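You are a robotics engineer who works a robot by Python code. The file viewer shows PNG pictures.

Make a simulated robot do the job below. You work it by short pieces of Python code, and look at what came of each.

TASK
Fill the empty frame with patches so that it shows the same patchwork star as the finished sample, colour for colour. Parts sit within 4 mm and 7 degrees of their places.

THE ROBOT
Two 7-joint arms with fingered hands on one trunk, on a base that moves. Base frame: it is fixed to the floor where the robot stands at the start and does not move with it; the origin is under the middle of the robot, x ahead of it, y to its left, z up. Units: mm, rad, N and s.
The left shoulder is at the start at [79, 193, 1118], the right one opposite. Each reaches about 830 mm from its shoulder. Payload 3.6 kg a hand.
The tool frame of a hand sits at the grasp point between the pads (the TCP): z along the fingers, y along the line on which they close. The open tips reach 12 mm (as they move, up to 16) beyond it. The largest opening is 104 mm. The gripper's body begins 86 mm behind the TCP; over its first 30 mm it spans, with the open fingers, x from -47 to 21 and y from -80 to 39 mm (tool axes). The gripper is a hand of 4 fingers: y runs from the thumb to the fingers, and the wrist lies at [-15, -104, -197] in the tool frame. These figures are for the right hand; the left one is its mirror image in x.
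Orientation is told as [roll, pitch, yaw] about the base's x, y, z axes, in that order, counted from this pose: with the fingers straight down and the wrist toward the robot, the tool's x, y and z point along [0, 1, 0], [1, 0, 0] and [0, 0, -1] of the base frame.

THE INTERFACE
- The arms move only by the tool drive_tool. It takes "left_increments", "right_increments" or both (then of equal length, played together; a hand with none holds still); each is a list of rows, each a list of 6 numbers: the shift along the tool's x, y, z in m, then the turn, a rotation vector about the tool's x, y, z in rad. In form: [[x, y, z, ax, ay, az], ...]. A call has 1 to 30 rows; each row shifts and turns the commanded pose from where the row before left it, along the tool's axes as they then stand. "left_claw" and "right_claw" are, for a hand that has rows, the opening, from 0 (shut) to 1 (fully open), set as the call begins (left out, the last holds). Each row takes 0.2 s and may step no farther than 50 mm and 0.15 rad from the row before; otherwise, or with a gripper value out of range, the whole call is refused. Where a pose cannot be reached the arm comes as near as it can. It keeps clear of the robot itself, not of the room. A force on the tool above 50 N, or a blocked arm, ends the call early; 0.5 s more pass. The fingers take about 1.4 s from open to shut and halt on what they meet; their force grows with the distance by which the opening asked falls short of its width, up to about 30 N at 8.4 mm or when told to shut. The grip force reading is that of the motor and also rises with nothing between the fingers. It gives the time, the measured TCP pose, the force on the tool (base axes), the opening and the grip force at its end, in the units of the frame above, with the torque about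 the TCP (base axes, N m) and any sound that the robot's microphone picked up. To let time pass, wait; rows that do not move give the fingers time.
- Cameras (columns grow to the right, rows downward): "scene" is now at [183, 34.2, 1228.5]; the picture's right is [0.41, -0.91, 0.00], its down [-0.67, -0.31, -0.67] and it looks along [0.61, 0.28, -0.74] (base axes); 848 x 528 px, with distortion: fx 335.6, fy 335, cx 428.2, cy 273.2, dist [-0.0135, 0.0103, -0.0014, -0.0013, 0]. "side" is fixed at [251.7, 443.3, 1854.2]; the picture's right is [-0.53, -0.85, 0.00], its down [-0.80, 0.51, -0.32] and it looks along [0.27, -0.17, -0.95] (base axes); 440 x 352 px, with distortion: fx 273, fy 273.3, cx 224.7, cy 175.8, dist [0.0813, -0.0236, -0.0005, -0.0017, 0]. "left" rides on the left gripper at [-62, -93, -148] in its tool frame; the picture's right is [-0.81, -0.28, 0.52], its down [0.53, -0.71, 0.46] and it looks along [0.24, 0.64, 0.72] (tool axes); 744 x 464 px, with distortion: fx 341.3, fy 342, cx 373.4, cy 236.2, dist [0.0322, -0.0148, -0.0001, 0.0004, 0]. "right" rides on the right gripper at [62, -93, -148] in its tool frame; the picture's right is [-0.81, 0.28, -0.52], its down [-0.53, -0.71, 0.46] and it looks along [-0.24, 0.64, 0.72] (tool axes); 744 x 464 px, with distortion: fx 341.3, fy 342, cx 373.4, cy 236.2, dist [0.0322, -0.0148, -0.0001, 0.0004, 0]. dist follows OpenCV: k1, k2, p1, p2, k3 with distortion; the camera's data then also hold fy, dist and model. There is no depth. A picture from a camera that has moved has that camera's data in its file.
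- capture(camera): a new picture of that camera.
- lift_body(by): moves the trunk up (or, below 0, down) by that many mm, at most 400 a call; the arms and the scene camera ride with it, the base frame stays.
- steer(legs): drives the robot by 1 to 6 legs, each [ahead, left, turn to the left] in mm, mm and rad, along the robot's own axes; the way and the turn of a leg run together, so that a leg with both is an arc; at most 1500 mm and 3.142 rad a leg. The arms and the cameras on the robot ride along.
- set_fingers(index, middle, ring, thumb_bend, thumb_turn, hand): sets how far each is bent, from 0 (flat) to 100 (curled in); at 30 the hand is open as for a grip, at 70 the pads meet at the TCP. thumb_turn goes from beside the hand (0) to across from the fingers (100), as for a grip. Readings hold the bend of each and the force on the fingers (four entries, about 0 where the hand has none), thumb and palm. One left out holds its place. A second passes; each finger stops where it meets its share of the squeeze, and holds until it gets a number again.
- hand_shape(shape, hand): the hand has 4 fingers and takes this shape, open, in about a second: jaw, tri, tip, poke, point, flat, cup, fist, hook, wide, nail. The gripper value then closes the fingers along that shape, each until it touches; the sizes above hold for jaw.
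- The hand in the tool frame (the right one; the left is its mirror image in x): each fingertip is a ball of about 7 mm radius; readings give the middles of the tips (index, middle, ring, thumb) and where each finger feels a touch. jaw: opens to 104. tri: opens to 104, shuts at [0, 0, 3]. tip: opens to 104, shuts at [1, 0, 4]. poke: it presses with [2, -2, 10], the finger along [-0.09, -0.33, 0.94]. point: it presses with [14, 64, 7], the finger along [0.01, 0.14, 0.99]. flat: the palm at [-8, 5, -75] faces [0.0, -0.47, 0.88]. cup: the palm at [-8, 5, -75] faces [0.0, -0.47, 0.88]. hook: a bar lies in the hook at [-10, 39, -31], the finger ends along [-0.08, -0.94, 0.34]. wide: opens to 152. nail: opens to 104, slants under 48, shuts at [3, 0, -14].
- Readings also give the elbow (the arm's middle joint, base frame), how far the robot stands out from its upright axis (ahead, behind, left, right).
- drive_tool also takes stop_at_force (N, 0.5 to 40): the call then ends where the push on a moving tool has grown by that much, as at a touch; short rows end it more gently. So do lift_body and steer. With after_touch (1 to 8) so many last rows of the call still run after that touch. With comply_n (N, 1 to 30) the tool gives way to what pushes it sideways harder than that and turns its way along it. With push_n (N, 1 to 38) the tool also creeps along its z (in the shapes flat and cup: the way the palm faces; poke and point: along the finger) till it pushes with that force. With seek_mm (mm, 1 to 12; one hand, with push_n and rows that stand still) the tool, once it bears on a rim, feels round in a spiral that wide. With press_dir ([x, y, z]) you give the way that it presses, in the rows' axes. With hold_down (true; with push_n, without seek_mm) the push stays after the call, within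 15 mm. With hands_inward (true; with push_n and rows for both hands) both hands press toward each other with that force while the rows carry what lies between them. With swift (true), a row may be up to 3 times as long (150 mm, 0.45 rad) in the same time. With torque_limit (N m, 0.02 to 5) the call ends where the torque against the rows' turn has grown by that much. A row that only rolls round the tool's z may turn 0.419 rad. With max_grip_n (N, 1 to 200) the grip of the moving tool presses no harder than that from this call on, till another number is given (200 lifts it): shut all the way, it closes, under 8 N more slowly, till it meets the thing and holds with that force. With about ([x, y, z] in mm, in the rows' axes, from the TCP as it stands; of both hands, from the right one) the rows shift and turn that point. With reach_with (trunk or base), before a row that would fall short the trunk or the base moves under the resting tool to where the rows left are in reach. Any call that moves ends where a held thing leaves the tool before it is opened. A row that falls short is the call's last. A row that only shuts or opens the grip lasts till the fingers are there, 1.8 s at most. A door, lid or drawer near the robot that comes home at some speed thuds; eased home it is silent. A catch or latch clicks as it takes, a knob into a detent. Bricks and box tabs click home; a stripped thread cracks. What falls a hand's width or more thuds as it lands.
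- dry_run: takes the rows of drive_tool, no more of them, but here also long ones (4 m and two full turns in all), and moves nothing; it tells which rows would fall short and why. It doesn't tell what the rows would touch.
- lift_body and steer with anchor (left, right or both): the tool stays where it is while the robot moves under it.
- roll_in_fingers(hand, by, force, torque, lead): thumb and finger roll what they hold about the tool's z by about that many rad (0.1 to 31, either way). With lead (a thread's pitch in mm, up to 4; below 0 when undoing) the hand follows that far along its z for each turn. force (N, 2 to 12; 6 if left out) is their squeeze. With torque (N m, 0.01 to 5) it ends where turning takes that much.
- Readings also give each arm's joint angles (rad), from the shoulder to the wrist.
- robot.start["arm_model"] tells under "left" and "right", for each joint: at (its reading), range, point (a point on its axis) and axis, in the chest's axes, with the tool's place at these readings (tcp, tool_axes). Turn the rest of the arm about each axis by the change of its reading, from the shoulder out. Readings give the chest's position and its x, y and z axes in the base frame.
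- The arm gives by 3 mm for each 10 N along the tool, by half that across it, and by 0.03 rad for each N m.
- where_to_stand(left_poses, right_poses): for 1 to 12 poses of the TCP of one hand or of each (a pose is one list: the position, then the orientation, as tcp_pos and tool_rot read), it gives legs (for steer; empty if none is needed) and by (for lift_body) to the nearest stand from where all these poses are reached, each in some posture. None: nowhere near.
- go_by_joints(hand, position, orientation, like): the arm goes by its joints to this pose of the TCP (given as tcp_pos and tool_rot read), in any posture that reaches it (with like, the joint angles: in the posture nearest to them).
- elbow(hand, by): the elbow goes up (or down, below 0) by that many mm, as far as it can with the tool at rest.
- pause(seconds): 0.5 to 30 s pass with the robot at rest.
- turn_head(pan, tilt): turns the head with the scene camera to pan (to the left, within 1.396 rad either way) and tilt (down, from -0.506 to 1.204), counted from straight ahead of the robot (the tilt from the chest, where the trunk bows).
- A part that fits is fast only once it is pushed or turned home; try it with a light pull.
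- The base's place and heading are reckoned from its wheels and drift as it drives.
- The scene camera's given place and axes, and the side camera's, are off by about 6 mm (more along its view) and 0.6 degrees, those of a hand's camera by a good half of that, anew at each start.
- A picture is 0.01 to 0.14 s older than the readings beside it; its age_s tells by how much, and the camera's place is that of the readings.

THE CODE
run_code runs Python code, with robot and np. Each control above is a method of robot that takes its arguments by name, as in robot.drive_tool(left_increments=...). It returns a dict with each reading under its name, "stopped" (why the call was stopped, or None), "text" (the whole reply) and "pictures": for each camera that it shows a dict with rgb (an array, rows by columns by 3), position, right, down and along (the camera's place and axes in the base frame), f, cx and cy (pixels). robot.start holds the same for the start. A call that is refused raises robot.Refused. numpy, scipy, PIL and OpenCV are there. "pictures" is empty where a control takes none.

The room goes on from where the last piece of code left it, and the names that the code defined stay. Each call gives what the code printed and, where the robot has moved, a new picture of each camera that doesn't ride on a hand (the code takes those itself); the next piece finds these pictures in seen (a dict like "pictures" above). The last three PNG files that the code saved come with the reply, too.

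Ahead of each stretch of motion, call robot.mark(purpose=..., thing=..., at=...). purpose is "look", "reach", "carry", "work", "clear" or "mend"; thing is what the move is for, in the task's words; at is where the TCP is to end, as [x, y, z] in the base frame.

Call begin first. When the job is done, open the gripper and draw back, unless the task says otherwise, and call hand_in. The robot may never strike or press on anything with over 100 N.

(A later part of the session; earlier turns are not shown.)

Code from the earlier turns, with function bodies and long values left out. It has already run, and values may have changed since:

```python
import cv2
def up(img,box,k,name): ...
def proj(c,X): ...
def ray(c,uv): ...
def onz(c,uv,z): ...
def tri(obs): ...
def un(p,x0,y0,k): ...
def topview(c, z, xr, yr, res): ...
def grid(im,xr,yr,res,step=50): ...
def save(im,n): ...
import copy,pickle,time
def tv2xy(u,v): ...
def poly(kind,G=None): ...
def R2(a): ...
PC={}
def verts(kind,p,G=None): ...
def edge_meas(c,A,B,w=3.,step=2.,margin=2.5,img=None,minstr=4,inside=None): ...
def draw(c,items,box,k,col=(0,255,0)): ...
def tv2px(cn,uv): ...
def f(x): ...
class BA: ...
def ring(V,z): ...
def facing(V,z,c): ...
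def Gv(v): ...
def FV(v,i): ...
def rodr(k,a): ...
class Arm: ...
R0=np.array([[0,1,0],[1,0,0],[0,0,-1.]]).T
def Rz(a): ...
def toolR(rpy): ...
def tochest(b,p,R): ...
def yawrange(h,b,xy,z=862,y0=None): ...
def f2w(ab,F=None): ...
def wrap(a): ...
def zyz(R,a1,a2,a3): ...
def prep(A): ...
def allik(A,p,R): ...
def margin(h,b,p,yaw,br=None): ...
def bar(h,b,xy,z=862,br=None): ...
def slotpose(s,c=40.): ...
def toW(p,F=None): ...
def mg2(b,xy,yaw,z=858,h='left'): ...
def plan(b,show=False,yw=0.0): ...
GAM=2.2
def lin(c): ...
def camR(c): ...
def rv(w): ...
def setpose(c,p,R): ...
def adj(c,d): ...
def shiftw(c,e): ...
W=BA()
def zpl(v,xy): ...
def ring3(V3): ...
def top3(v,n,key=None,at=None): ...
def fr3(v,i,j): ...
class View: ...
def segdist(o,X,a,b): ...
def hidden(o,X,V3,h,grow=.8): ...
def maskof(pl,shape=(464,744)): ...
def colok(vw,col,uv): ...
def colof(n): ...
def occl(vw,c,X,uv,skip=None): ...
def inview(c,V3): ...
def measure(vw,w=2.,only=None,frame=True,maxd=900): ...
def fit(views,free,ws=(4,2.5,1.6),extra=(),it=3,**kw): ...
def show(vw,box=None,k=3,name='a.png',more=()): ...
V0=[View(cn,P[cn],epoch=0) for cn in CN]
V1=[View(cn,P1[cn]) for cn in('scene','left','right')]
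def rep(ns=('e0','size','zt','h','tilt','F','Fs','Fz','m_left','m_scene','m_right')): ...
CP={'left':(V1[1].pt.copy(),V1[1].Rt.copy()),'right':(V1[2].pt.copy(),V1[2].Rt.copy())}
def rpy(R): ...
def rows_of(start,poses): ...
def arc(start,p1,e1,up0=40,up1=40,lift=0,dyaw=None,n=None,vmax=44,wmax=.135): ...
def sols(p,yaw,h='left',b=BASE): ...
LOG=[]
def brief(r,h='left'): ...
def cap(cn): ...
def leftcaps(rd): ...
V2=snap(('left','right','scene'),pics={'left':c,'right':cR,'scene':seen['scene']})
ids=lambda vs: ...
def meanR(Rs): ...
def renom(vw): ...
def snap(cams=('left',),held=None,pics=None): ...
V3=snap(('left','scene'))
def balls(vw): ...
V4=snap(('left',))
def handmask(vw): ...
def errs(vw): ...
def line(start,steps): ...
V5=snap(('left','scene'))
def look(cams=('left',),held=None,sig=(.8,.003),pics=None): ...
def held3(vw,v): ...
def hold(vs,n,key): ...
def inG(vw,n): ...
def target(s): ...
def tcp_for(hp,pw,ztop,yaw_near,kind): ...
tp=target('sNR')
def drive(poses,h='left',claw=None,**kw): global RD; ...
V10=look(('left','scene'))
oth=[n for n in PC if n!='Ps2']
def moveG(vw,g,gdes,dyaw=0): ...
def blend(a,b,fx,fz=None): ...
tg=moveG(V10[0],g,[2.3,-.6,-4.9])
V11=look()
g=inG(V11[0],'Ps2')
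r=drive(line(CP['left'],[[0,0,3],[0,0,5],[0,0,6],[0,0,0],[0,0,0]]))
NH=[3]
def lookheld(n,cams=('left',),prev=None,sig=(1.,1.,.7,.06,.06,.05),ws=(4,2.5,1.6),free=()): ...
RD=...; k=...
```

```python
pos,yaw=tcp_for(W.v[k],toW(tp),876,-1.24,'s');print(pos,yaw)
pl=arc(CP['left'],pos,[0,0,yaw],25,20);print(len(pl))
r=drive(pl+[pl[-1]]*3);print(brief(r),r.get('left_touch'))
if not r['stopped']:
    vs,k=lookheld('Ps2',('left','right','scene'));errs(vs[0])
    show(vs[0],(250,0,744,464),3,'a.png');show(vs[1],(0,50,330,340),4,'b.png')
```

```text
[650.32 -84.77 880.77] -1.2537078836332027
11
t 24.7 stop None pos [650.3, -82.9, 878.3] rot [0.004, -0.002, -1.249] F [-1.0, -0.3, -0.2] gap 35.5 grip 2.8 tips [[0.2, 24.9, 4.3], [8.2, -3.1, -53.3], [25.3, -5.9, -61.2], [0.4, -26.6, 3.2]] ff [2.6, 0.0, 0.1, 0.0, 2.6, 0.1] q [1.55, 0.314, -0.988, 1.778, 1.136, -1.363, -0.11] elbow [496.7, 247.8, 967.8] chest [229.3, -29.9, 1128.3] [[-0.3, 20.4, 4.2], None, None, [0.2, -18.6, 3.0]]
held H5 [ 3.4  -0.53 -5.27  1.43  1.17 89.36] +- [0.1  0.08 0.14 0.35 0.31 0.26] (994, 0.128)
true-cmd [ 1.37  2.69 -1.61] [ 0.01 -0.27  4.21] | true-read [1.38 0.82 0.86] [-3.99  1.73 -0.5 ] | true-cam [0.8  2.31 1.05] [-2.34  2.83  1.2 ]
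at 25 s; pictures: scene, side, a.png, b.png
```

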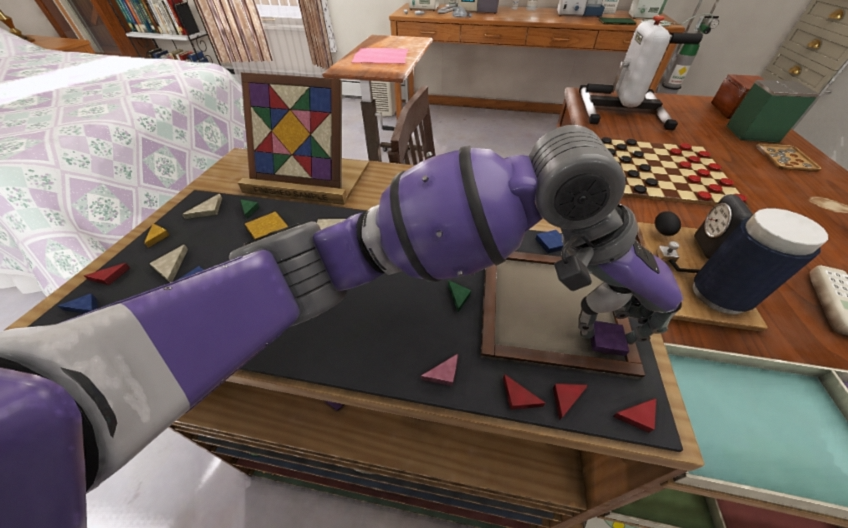

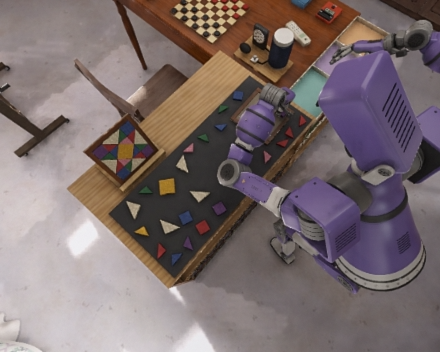

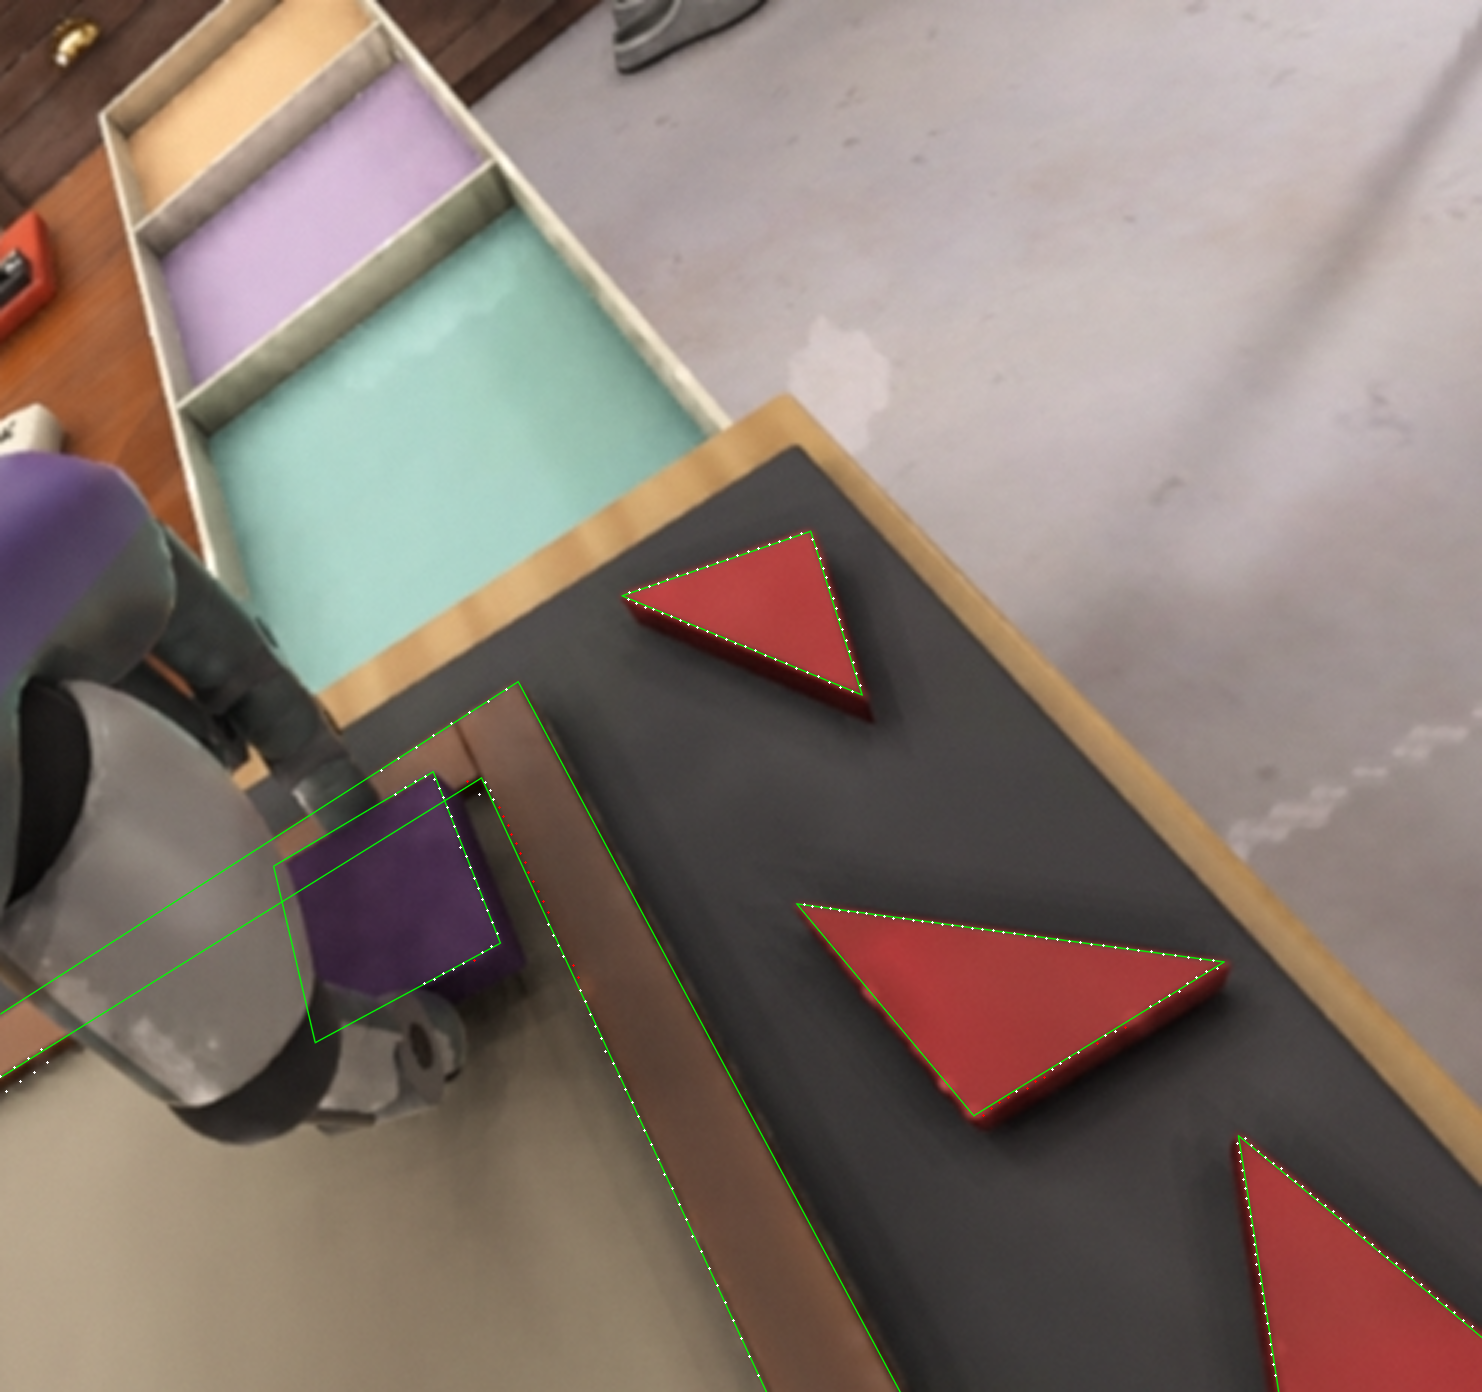

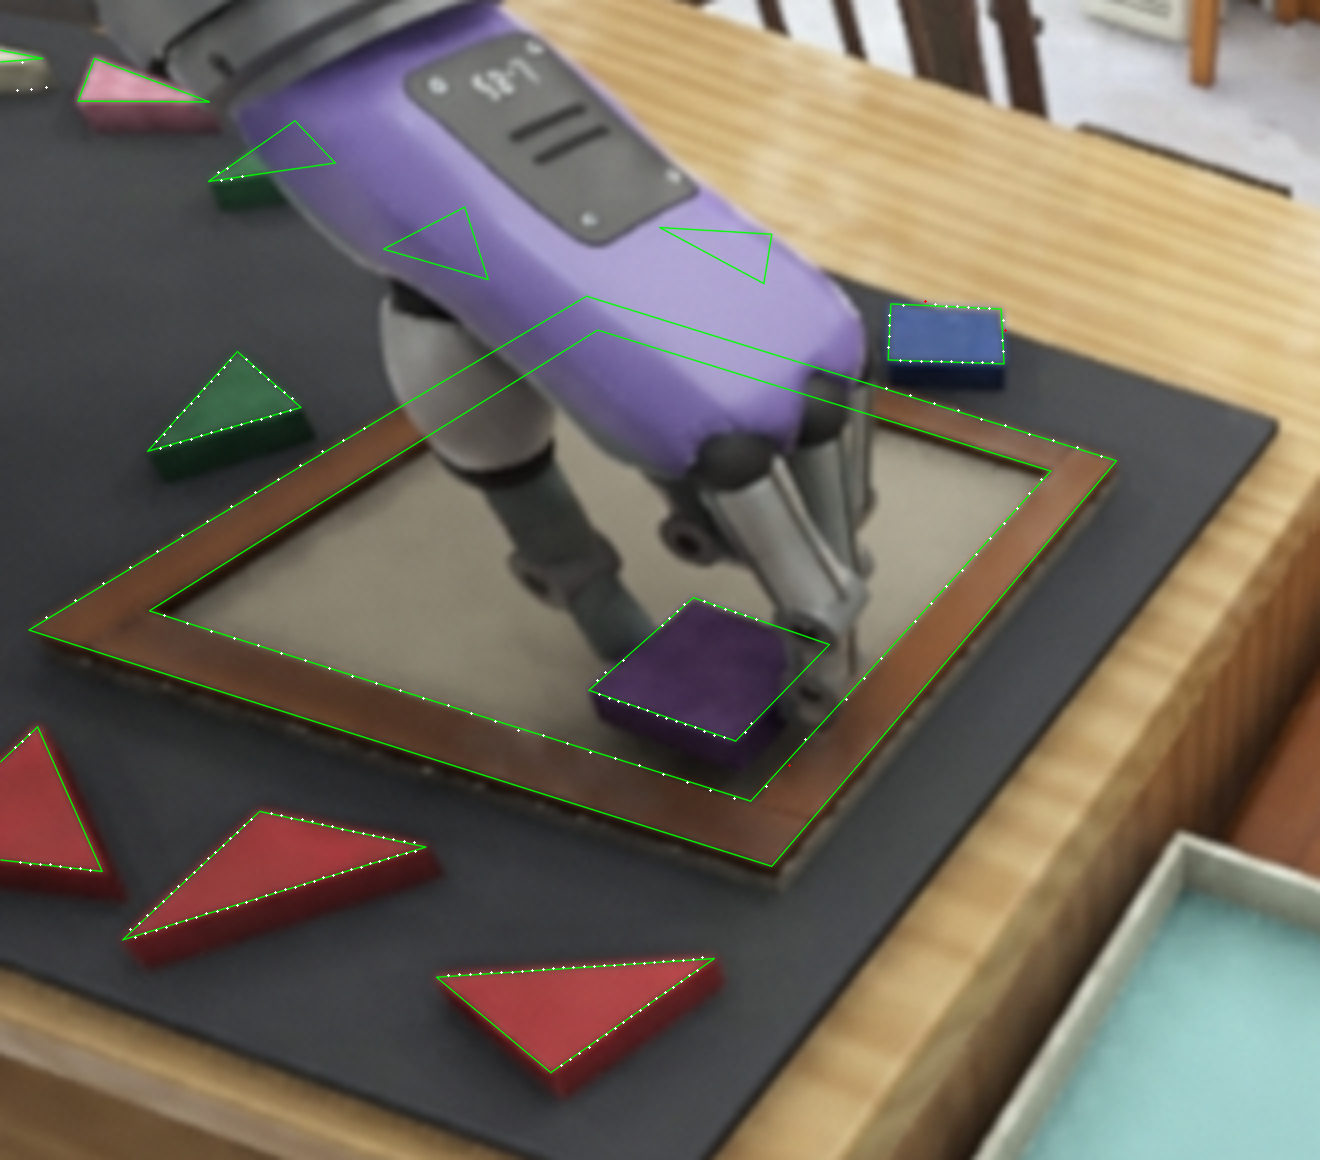

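```python
GOOD=V0+V1+V2+[V3[1]]+V4+V5+V10+V11
t0=time.time()
print(fit(vs,list(W.v),ws=(2.5,1.6,1.6),extra=GOOD),time.time()-t0)
GOOD+=vs
rep(('size','zt','h','tilt','F','Fs','Fz','m_left','m_right','m_scene'))
print(W.v[k]*[1,1,1,57.3,57.3,57.3],W.sd[k]*[1,1,1,57.3,57.3,57.3])
for vw in GOOD:
    if vw.cn=='left' and hasattr(vw,'pc'): errs(vw)
def resid(vw):
    o=[]
    for d,fn in vw.blocks:
        r=fn(W.v)*.4
        for e in np.unique(fn.M[:,0]):
            m=fn.M[:,0]==e;o.append('%s%s%d:%.2f(%d)'%(fn.tag[0],fn.tag[1],e,np.median(r[m]),m.sum()))
    print(vw.cn,' '.join(o))
for vw in vs: resid(vw)
show(vs[0],(330,210,470,400),7,'a.png');up(vs[0].c['rgb'],(330,210,470,400),7,'b.png')
```

```text
(8211, 0.079) 22.92573833465576
size [38.23 54.72 37.18 53.93] +- [0.07 0.22 0.06 0.11]
zt [857.39] +- [0.68]
h [10.72] +- [0.08]
tilt [ 1.01 -0.97] +- [1.11 1.05]
F [686.1  -12.92  18.63] +- [0.66 0.62 0.09]
Fs [80.53 95.94] +- [0.13 0.16]
Fz [ 0.19 -5.57] +- [0.07 0.16]
m_left [ 1.67 -1.79 -2.17 -0.09  0.22 -0.04] +- [0.66 0.61 0.63 0.08 0.08 0.09]
m_right [ 0.41  1.3  -1.93 -0.26  0.24 -0.04] +- [0.9  0.88 0.95 0.08 0.09 0.09]
m_scene [ 0.79  2.58  1.19  0.83  0.2  -0.13] +- [0.76 0.81 0.89 0.08 0.08 0.09]
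[ 2.28 -0.68 -4.77  1.34  1.3  89.34] [0.61 0.61 0.62 0.37 0.32 0.27]
true-cmd [ 0.28 -1.01 -0.21] [-2.94 -2.1   1.93] | true-read [ 0.54 -0.3  -0.51] [-0.94 -2.1  -1.07] | true-cam [-1.09  0.44 -0.08] [1.03 0.38 1.87]
true-cmd [ 1.03 -0.22 -0.66] [-3.05 -1.45  3.02] | true-read [1.09 0.57 1.34] [-0.05 -1.45 -1.67] | true-cam [-0.42 -0.23  0.19] [-0.5  -0.05 -0.48]
true-cmd [ 0.47 -0.61 -0.72] [-2.99 -1.83  2.94] | true-read [-0.07 -0.02  1.28] [ 0.01 -1.83 -1.75] | true-cam [-0.73  0.06 -0.52] [ 0.01  3.65 -0.5 ]
true-cmd [ 1.56 -1.01 -0.7 ] [ 2.64 -2.05 -0.21] | true-read [ 1.56 -1.01 -0.7 ] [ 2.64 -2.05 -0.21] | true-cam [-0.77 -0.6  -0.12] [ 1.82  1.92 -1.72]
true-cmd [ 0.91  0.14 -0.58] [-3.32 -2.53  0.51] | true-read [ 0.47 -0.47  1.11] [ 0.68 -2.53 -1.49] | true-cam [-1.76  0.78 -0.  ] [0.08 1.2  0.83]
true-cmd [ 0.58  1.51 -1.93] [ 2.57 -2.1   3.59] | true-read [ 0.6  -0.37  0.54] [-1.43 -0.1  -1.11] | true-cam [0.01 1.13 0.73] [0.22 1.   0.58]
left R2t0:-0.16(30) R2t1:-0.16(26) R3t0:-0.56(25) R3t1:0.02(40) R4t0:-0.04(18) R4t1:-0.04(24) Ps2t0:-0.03(8) Ps2t1:-0.02(16) Ps2t2:-0.06(4) FFo1:0.02(11) FFo2:0.20(18) FFi0:-0.02(47) FFi1:-0.09(10) FFi2:-0.18(20) FFb0:0.10(8) FFb1:-0.05(19)
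right C4t1:-0.89(1) C4b0:0.08(3) G2t1:-0.12(2) G2t2:-0.21(4) G4t0:0.04(7) G4t1:0.05(12) G4t2:-0.04(14) K1t0:0.12(1) K1b0:-0.83(1) R2t0:0.01(8) R2t1:-0.15(3) R3t0:-0.02(17) R3t1:-0.05(30) R3t2:-0.12(15) R4t0:-0.03(17) R4t1:-0.09(26) Bs2t0:-0.10(4) Bs2t1:0.05(10) Bs2t2:-0.23(4) Bs2t3:-0.04(8) Ps2t0:0.02(7) Ps2t1:-0.11(14) Ps2t2:-0.10(3) Ps2t3:-0.00(6) FFo0:-0.16(14) FFo1:-0.10(10) FFi0:-0.16(26) FFi1:-0.07(16)
scene C1t0:0.06(4) C1t1:0.04(15) C1t2:0.00(11) C1b0:0.15(7) C2t0:0.02(13) C2t1:-0.01(14) C2b0:-0.02(9) G1t0:0.04(5) G1t1:-0.03(4) G1t2:0.07(2) K2t0:-0.03(9) K2t1:-0.01(15) K2t2:-0.12(11) B2t0:0.05(12) B2t1:0.01(11) B2t2:0.12(5) R1t0:0.03(7) R1t1:0.02(15) R1t2:-0.07(6) R2t0:0.18(11) R2t1:0.11(18) R3t0:0.11(11) R3t1:0.01(14) R3t2:0.04(11) R4t0:0.09(10) R4t1:0.08(15) R4t2:0.01(14) Ps1t0:0.15(1) Bs1t1:-0.02(2) Bs1t2:0.06(6) xYt0:-0.01(4) xYt1:-0.01(7) xYt2:-0.01(8) xPt1:-0.28(5) xPt2:-0.35(6) Ps2t0:-0.01(3) Ps2t1:0.01(11) Ps2t2:-0.17(3) Ps2t3:-0.04(8) FFo0:0.02(5) FFi0:0.17(8) FFi1:0.06(21)
at 25 s; pictures: a.png, b.png
```

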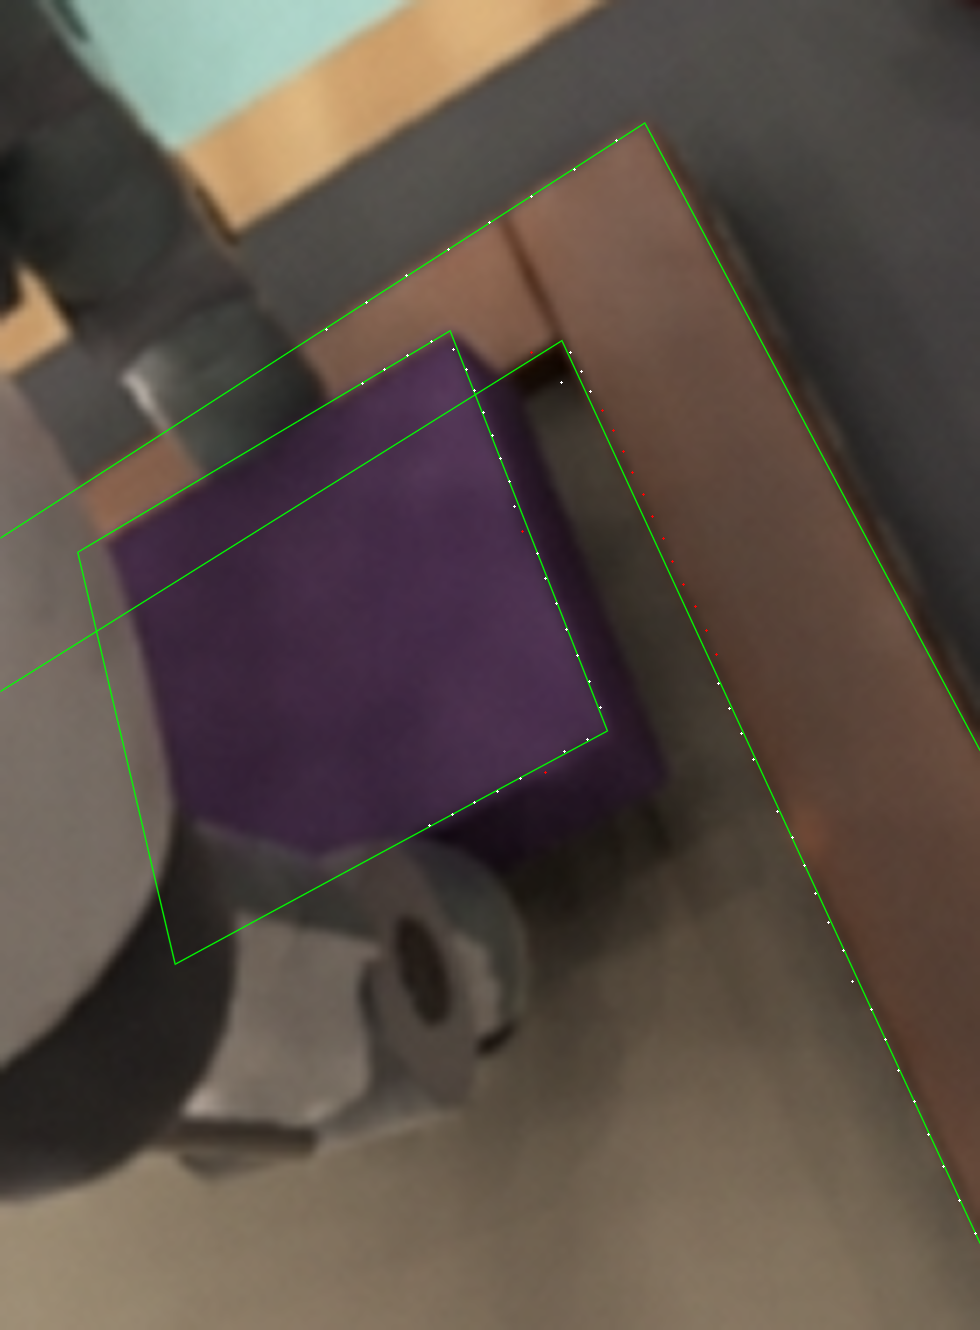

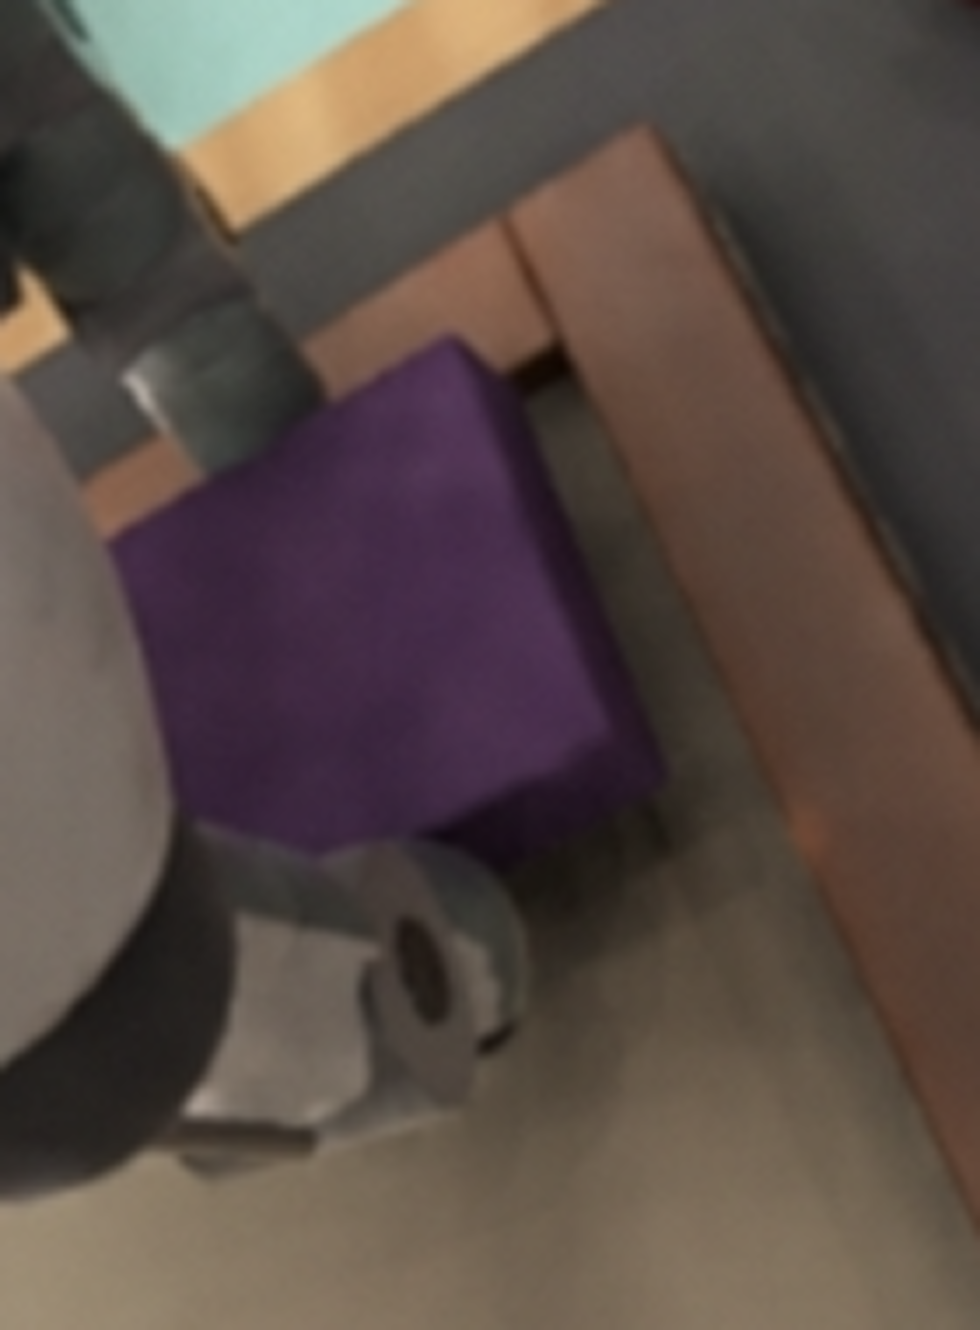

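```python
def zlow(): # lowest point of the fingertips, hand axes
    return inG(V5[0],'Ps2')[2]-10.
def toF(pw):
    F=W.v['F'];return np.r_[R2(-F[2])@(pw[:2]-F[:2]),wrap(pw[2]-F[2])]
def heldF(vw):
    T=held3(vw,W.v);n=vw.held[0];k=PC[n]['kind'];m=T.mean(0)
    d=T[0]-(T[1]+T[2])/2 if k in 'tT' else T[0]-T[1]+T[3]-T[2]
    nr=np.cross(T[1]-T[0],T[2]-T[0]);nr/=np.linalg.norm(nr)
    p=toF(np.r_[m[:2],np.arctan2(d[1],d[0])]);return p,m[2]-zpl(W.v,m),R2(-W.v['F'][2])@nr[:2]
def angerr(a,kind):
    per=2*np.pi if kind in 'tT' else np.pi/2
    return (a+per/2)%per-per/2
def state(vw,tp):
    p,z,tl=heldF(vw);k=PC[vw.held[0]]['kind'];pt,Rt=vw.tool()
    e=np.r_[p[:2]-tp[:2],angerr(p[2]-tp[2],k)];zl=pt[2]+zlow()-zpl(W.v,pt)
    print('off target %.2f %.2f mm %.2f deg; top %.2f, tips %.2f over the rim; tilt'%(e[0],e[1],np.degrees(e[2]),z-W.v['Fz'][0],zl-W.v['Fz'][0]),np.degrees(tl))
    return e,zl-W.v['Fz'][0]
def goal(vw,tp,clear):
    e,zl=state(vw,tp);pt,Rt=vw.tool();m=held3(vw,W.v).mean(0);Rc=Rz(-e[2])
    m2=m+np.r_[-R2(W.v['F'][2])@e[:2],clear-zl];p2=m2+Rc@(pt-m)
    return vw.cp[0]+p2-pt,Rc@vw.cp[1]
print('zlow',zlow())
tp=slotpose('sNR');tp[:2]+=[.1,.1]
tg=goal(vs[0],tp,1.0);print(tg[0]-CP['left'][0])
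r=drive(blend(CP['left'],tg,[.5,1,1,1,1,1,1,1],[.2,.45,.7,.9,1,1,1,1]));print(brief(r),r.get('left_touch'))
vs,k=lookheld('Ps2',('left','right','scene'));errs(vs[0]);state(vs[0],tp)
show(vs[0],(330,210,470,400),6,'a.png');show(vs[1],(120,170,240,270),8,'b.png')
```

```text
zlow -13.172990320823551
off target 3.40 2.20 mm -0.93 deg; top 16.32, tips 7.92 over the rim; tilt [-1.49 -1.17]
[-2.55 -3.17 -6.92]
t 26.4 stop None pos [650.0, -87.5, 874.2] rot [0.005, 0.0, -1.235] F [-0.4, -0.2, -0.8] gap 36.1 grip 3.0 tips [[0.2, 24.9, 4.3], [8.2, -3.1, -53.3], [25.3, -5.9, -61.2], [0.4, -26.6, 3.2]] ff [2.6, 0.0, 0.1, 0.0, 2.6, 0.0] q [1.541, 0.305, -0.998, 1.78, 1.112, -1.356, -0.089] elbow [494.1, 249.5, 962.0] chest [229.3, -29.9, 1128.3] [[0.3, 19.5, 3.6], None, None, [-0.2, -18.0, 3.6]]
held H6 [ 2.06 -0.82 -4.58  1.01  0.48 90.36] +- [0.09 0.07 0.13 0.32 0.3  0.24] (995, 0.105)
true-cmd [1.99 0.37 0.19] [ 2.65 -2.    0.42] | true-read [-0.25 -0.08 -0.15] [-2.35 -2.   -2.  ] | true-cam [1.04 1.43 0.54] [1.02 1.51 0.43]
off target 0.83 -1.30 mm 0.85 deg; top 11.71, tips 3.12 over the rim; tilt [-1.16 -0.37]
at 26 s; pictures: scene, side, a.png, b.png
```

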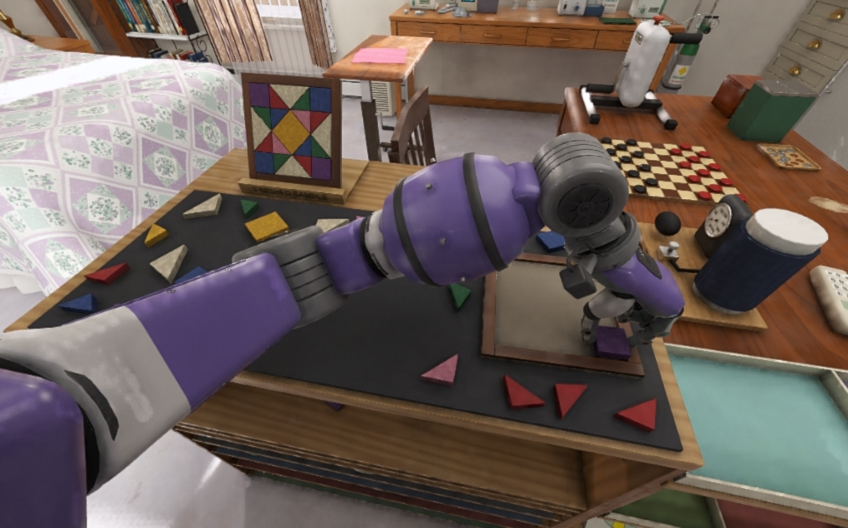

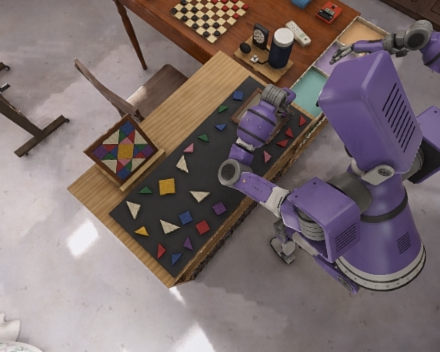

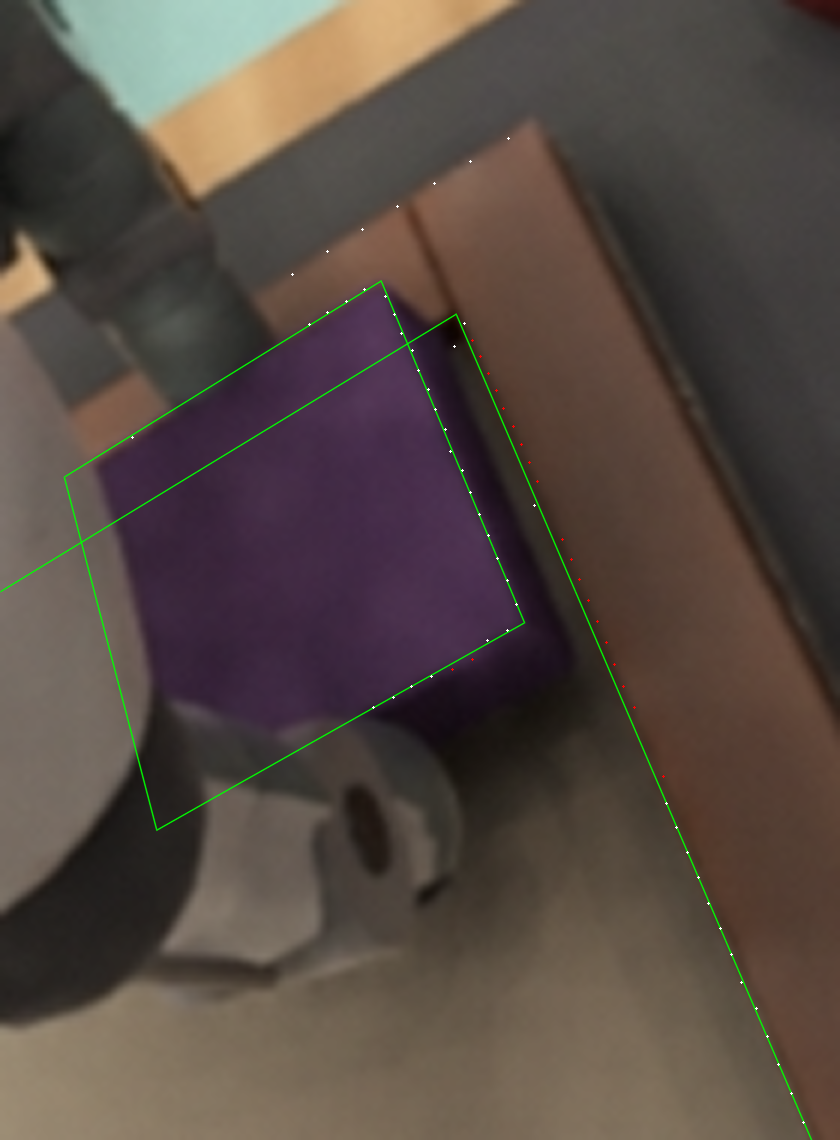

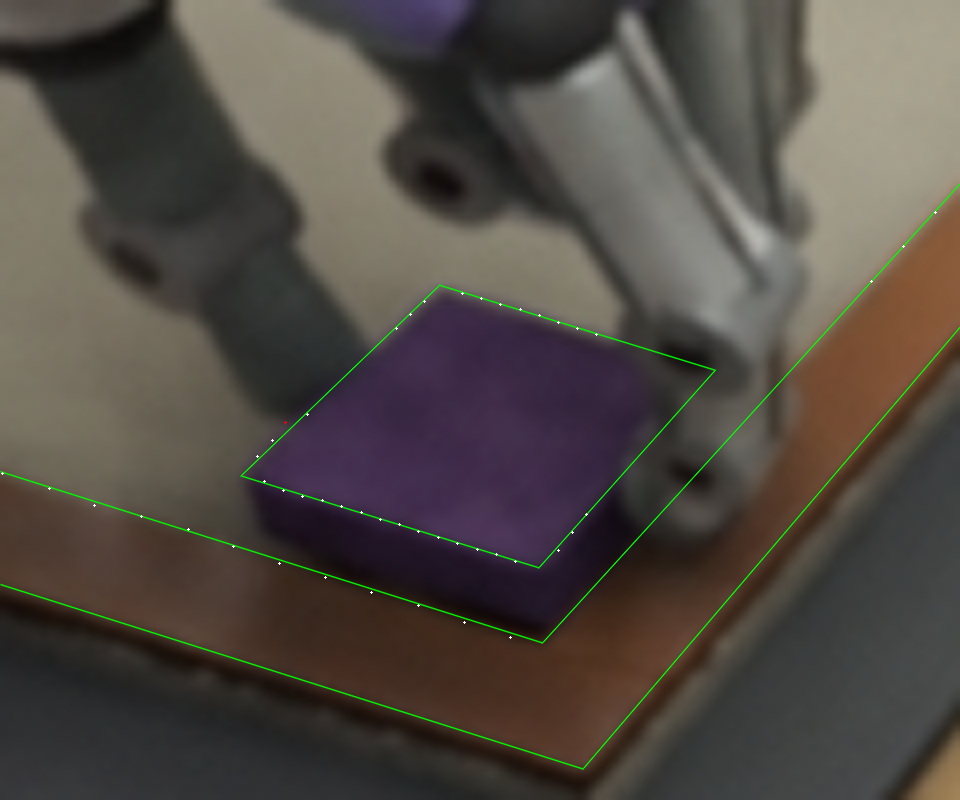

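```python
RD=robot.pause(seconds=1.0);print(brief(RD))
vs,k=lookheld('Ps2',('left','right','scene'));errs(vs[0]);state(vs[0],tp)
for vw in vs: print(vw.cn,W.v[vw.id]*[1,1,1,1000,1000,1000],vw.cam(W.v)['position'])
for vw in GOOD[-3:]: print(vw.cn,W.v[vw.id]*[1,1,1,1000,1000,1000],vw.cam(W.v)['position'])
```

```text
t 27.4 stop None pos [650.0, -87.5, 874.2] rot [0.005, -0.002, -1.235] F [0.6, -0.2, -1.3] gap 36.1 grip 2.8 tips [[0.2, 24.9, 4.3], [8.2, -3.1, -53.3], [25.3, -5.9, -61.2], [0.4, -26.6, 3.2]] ff [2.7, 0.0, 0.1, 0.0, 2.7, 0.0] q [1.541, 0.305, -0.998, 1.78, 1.112, -1.356, -0.089] elbow [494.1, 249.5, 962.0] chest [229.3, -29.9, 1128.3]
held H7 [ 2.08 -0.8  -4.61  1.17  0.32 90.46] +- [0.09 0.07 0.13 0.32 0.29 0.24] (998, 0.101)
true-cmd [1.98 0.36 0.29] [ 2.81 -2.15  0.22] | true-read [-0.26 -0.09 -0.06] [-2.19 -0.15 -2.2 ] | true-cam [1.02 1.42 0.53] [1.15 1.4  0.27]
off target 0.83 -1.33 mm 0.94 deg; top 11.78, tips 3.21 over the rim; tilt [-1.33 -0.21]
left [ 0.91  0.56  0.25 -0.09 -0.66 -0.57] [ 557.54  -20.34 1023.31]
right [ 0.04 -0.82 -0.77  0.1  -0.03 -0.39] [ 510.78 -352.59 1142.04]
scene [-0.16  0.09 -0.02 -0.03 -0.55  0.19] [ 346.92   10.18 1225.97]
left [ 0.4   0.76 -0.22 -0.24 -0.56  1.02] [ 559.61  -14.82 1028.03]
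right [ 0.07 -0.82 -0.96  0.48 -0.1  -0.37] [ 510.79 -352.64 1141.83]
scene [-0.01  0.05  0.05  0.   -0.16  0.19] [ 347.07   10.14 1226.04]
at 27 s; pictures: scene, side
```

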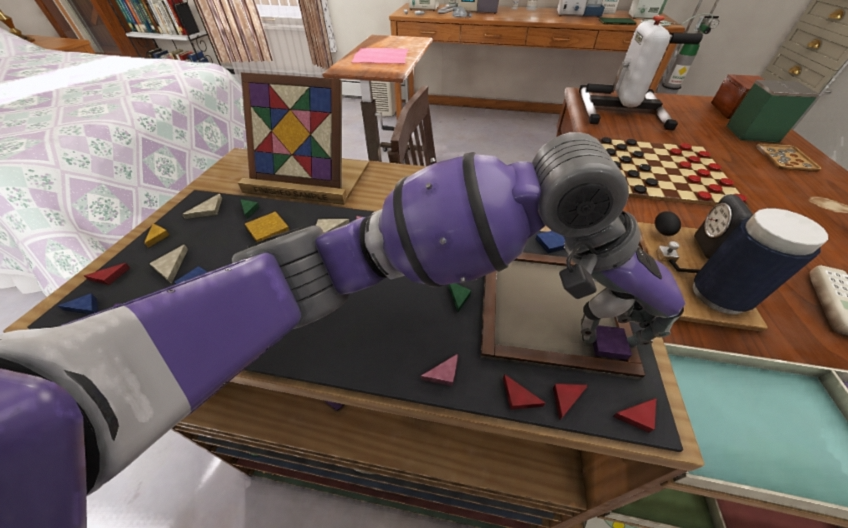

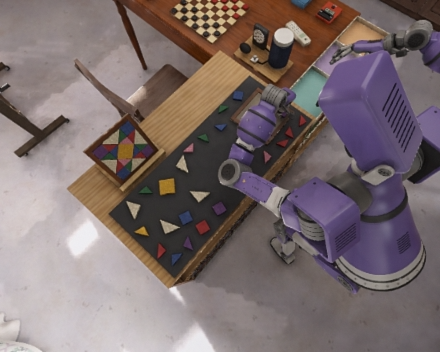

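```python
def cap(cn,n=5):
    cs=[robot.capture(camera=cn)['pictures'][cn] for _ in range(n)]
    c=dict(cs[-1]);a=np.mean([x['rgb'].astype(np.float32) for x in cs],0);c['rgb']=np.round(a).astype(np.uint8);c['avg']=a;return c
def lin(c):
    c['f32']=(255*(c.get('avg',c['rgb'])/255.)**GAM).astype(np.float32);return c
t0=time.time()
vs,k=lookheld('Ps2',('left','right','scene'));print(time.time()-t0)
tg=goal(vs[0],tp,1.0);print(tg[0]-CP['left'][0])
r=drive(blend(CP['left'],tg,[.5,1,1,1,1,1,1],[.2,.6,1,1,1,1,1]));print(brief(r),r.get('left_touch'))
vs,k=lookheld('Ps2',('left','right','scene'));errs(vs[0]);state(vs[0],tp)
show(vs[0],(330,210,470,400),6,'a.png');show(vs[1],(120,170,240,270),8,'b.png')
```

```text
held H8 [ 2.11 -0.79 -4.64  1.19  0.43 90.43] +- [0.09 0.07 0.13 0.32 0.29 0.24] (999, 0.103)
16.92775273323059
off target 0.86 -1.37 mm 0.91 deg; top 11.77, tips 3.24 over the rim; tilt [-1.34 -0.34]
[-1.21  1.02 -2.24]
t 28.9 stop None pos [649.9, -86.6, 871.9] rot [0.003, -0.008, -1.244] F [0.0, 0.5, 4.7] gap 36.6 grip 3.3 tips [[0.2, 24.9, 4.3], [8.2, -3.1, -53.3], [25.3, -5.9, -61.2], [0.4, -26.6, 3.2]] ff [6.6, 0.0, 0.1, 0.1, 2.7, 0.0] q [1.536, 0.309, -0.997, 1.78, 1.117, -1.349, -0.103] elbow [491.0, 249.9, 960.3] chest [229.1, -29.9, 1128.3] [[-0.1, 24.3, 9.0], None, None, [-0.3, -19.6, 2.9]]
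held H9 [ 2.12 -0.76 -4.54  1.02  0.25 90.58] +- [0.09 0.07 0.13 0.33 0.29 0.23] (1005, 0.099)
true-cmd [ 2.9  -0.29  1.58] [ 3.25 -7.24  7.52] | true-read [-0.45 -0.61  1.3 ] [ 0.25  0.76 -1.77] | true-cam [-0.48  1.55  0.84] [0.05 2.25 1.75]
off target 0.70 -0.94 mm 0.57 deg; top 10.92, tips 2.28 over the rim; tilt [-1.21  0.16]
at 29 s; pictures: scene, side, a.png, b.png
```

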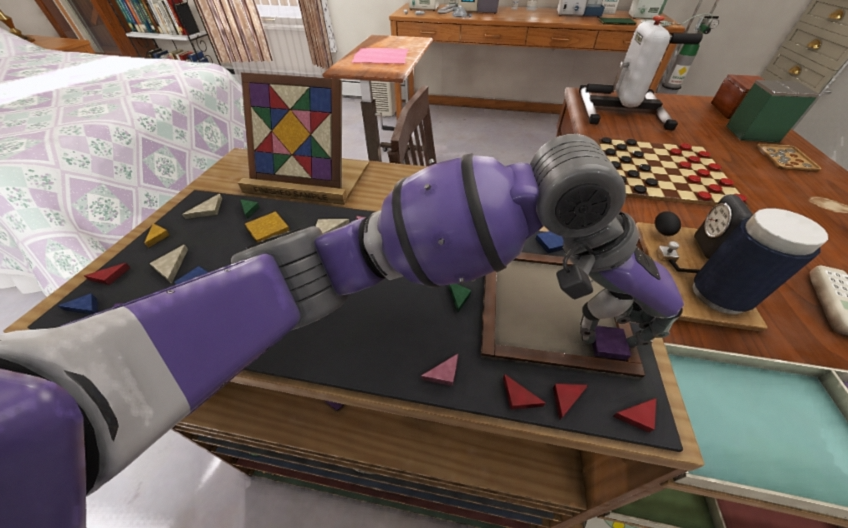

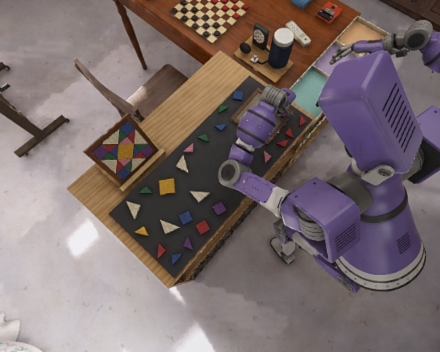

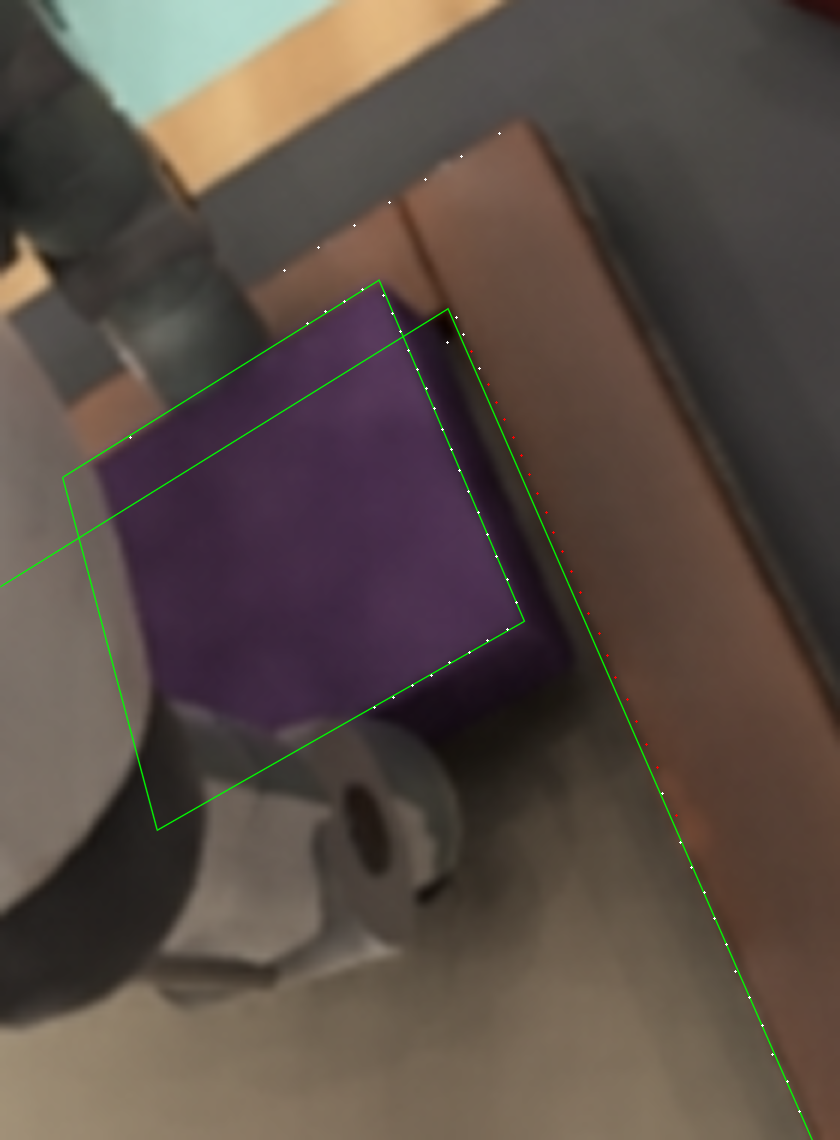

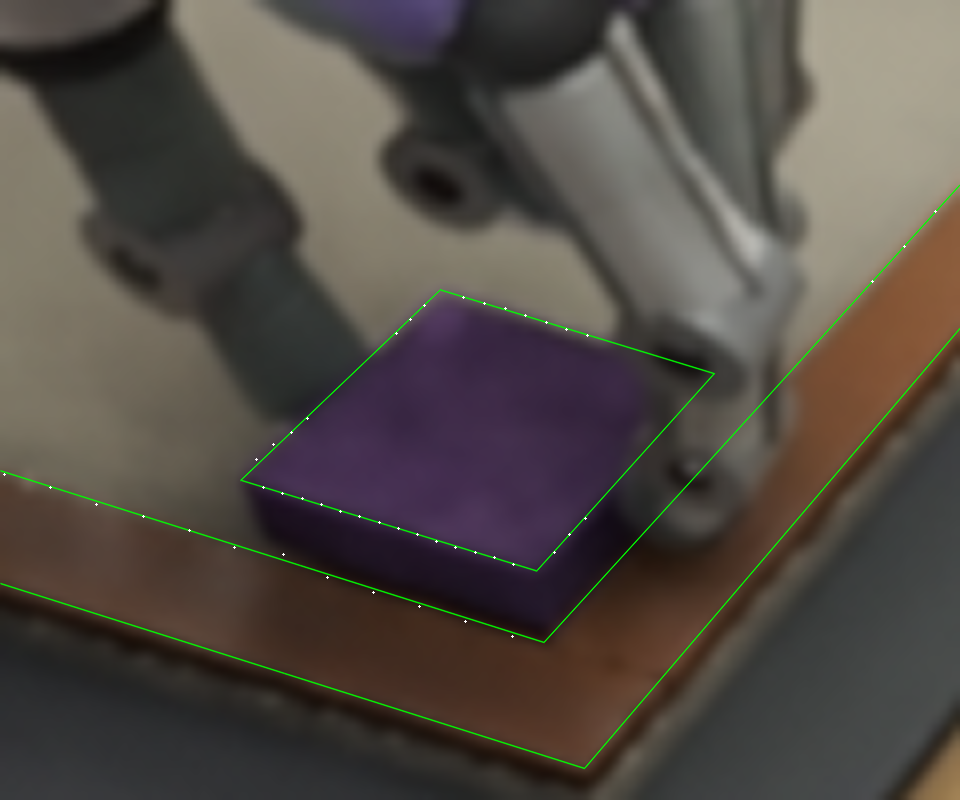

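```python
ZL_EXTRA=-2.3
def zlow(): return inG(V5[0],'Ps2')[2]-10.+ZL_EXTRA
r=drive(line(CP['left'],[[0,0,1],[0,0,.9]]+[[0,0,0]]*3));print(brief(r),r.get('left_touch'))
vs,k=lookheld('Ps2',('left','right','scene'));errs(vs[0]);state(vs[0],tp)
g=(np.clip(vs[0].c['avg']/150,0,1)**.7*255).astype(np.uint8);up(g,(370,230,450,350),12,'a.png')
g=(np.clip(vs[1].c['avg']/150,0,1)**.7*255).astype(np.uint8);up(g,(140,195,225,265),14,'b.png')
g=(np.clip(vs[2].c['avg']/130,0,1)**.7*255).astype(np.uint8);up(g,(575,305,660,380),12,'c.png')
```

```text
t 30.0 stop None pos [649.6, -86.5, 872.1] rot [0.002, -0.003, -1.245] F [0.0, -0.3, 0.8] gap 36.6 grip 3.3 tips [[0.2, 24.9, 4.3], [8.2, -3.1, -53.3], [25.3, -5.9, -61.2], [0.4, -26.6, 3.2]] ff [3.4, 0.0, 0.1, 0.0, 2.5, 0.0] q [1.539, 0.307, -0.997, 1.78, 1.117, -1.354, -0.101] elbow [493.6, 247.7, 964.2] chest [229.2, -29.9, 1128.3] [[-0.4, 21.7, 5.3], None, None, [0.5, -18.7, 3.1]]
held H10 [ 2.19 -0.78 -4.56  1.15  0.44 90.64] +- [0.09 0.07 0.13 0.32 0.28 0.23] (1001, 0.103)
true-cmd [ 2.62 -0.21 -0.07] [ 2.94 -3.05  7.7 ] | true-read [-0.43 -0.64  1.35] [ 0.94 -0.05 -0.59] | true-cam [-0.48  1.39  1.23] [ 0.41  3.26 -0.54]
off target 0.43 -0.83 mm 0.63 deg; top 11.13, tips 0.22 over the rim; tilt [-1.32 -0.26]
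at 30 s; pictures: scene, side, a.png, b.png, c.png
```

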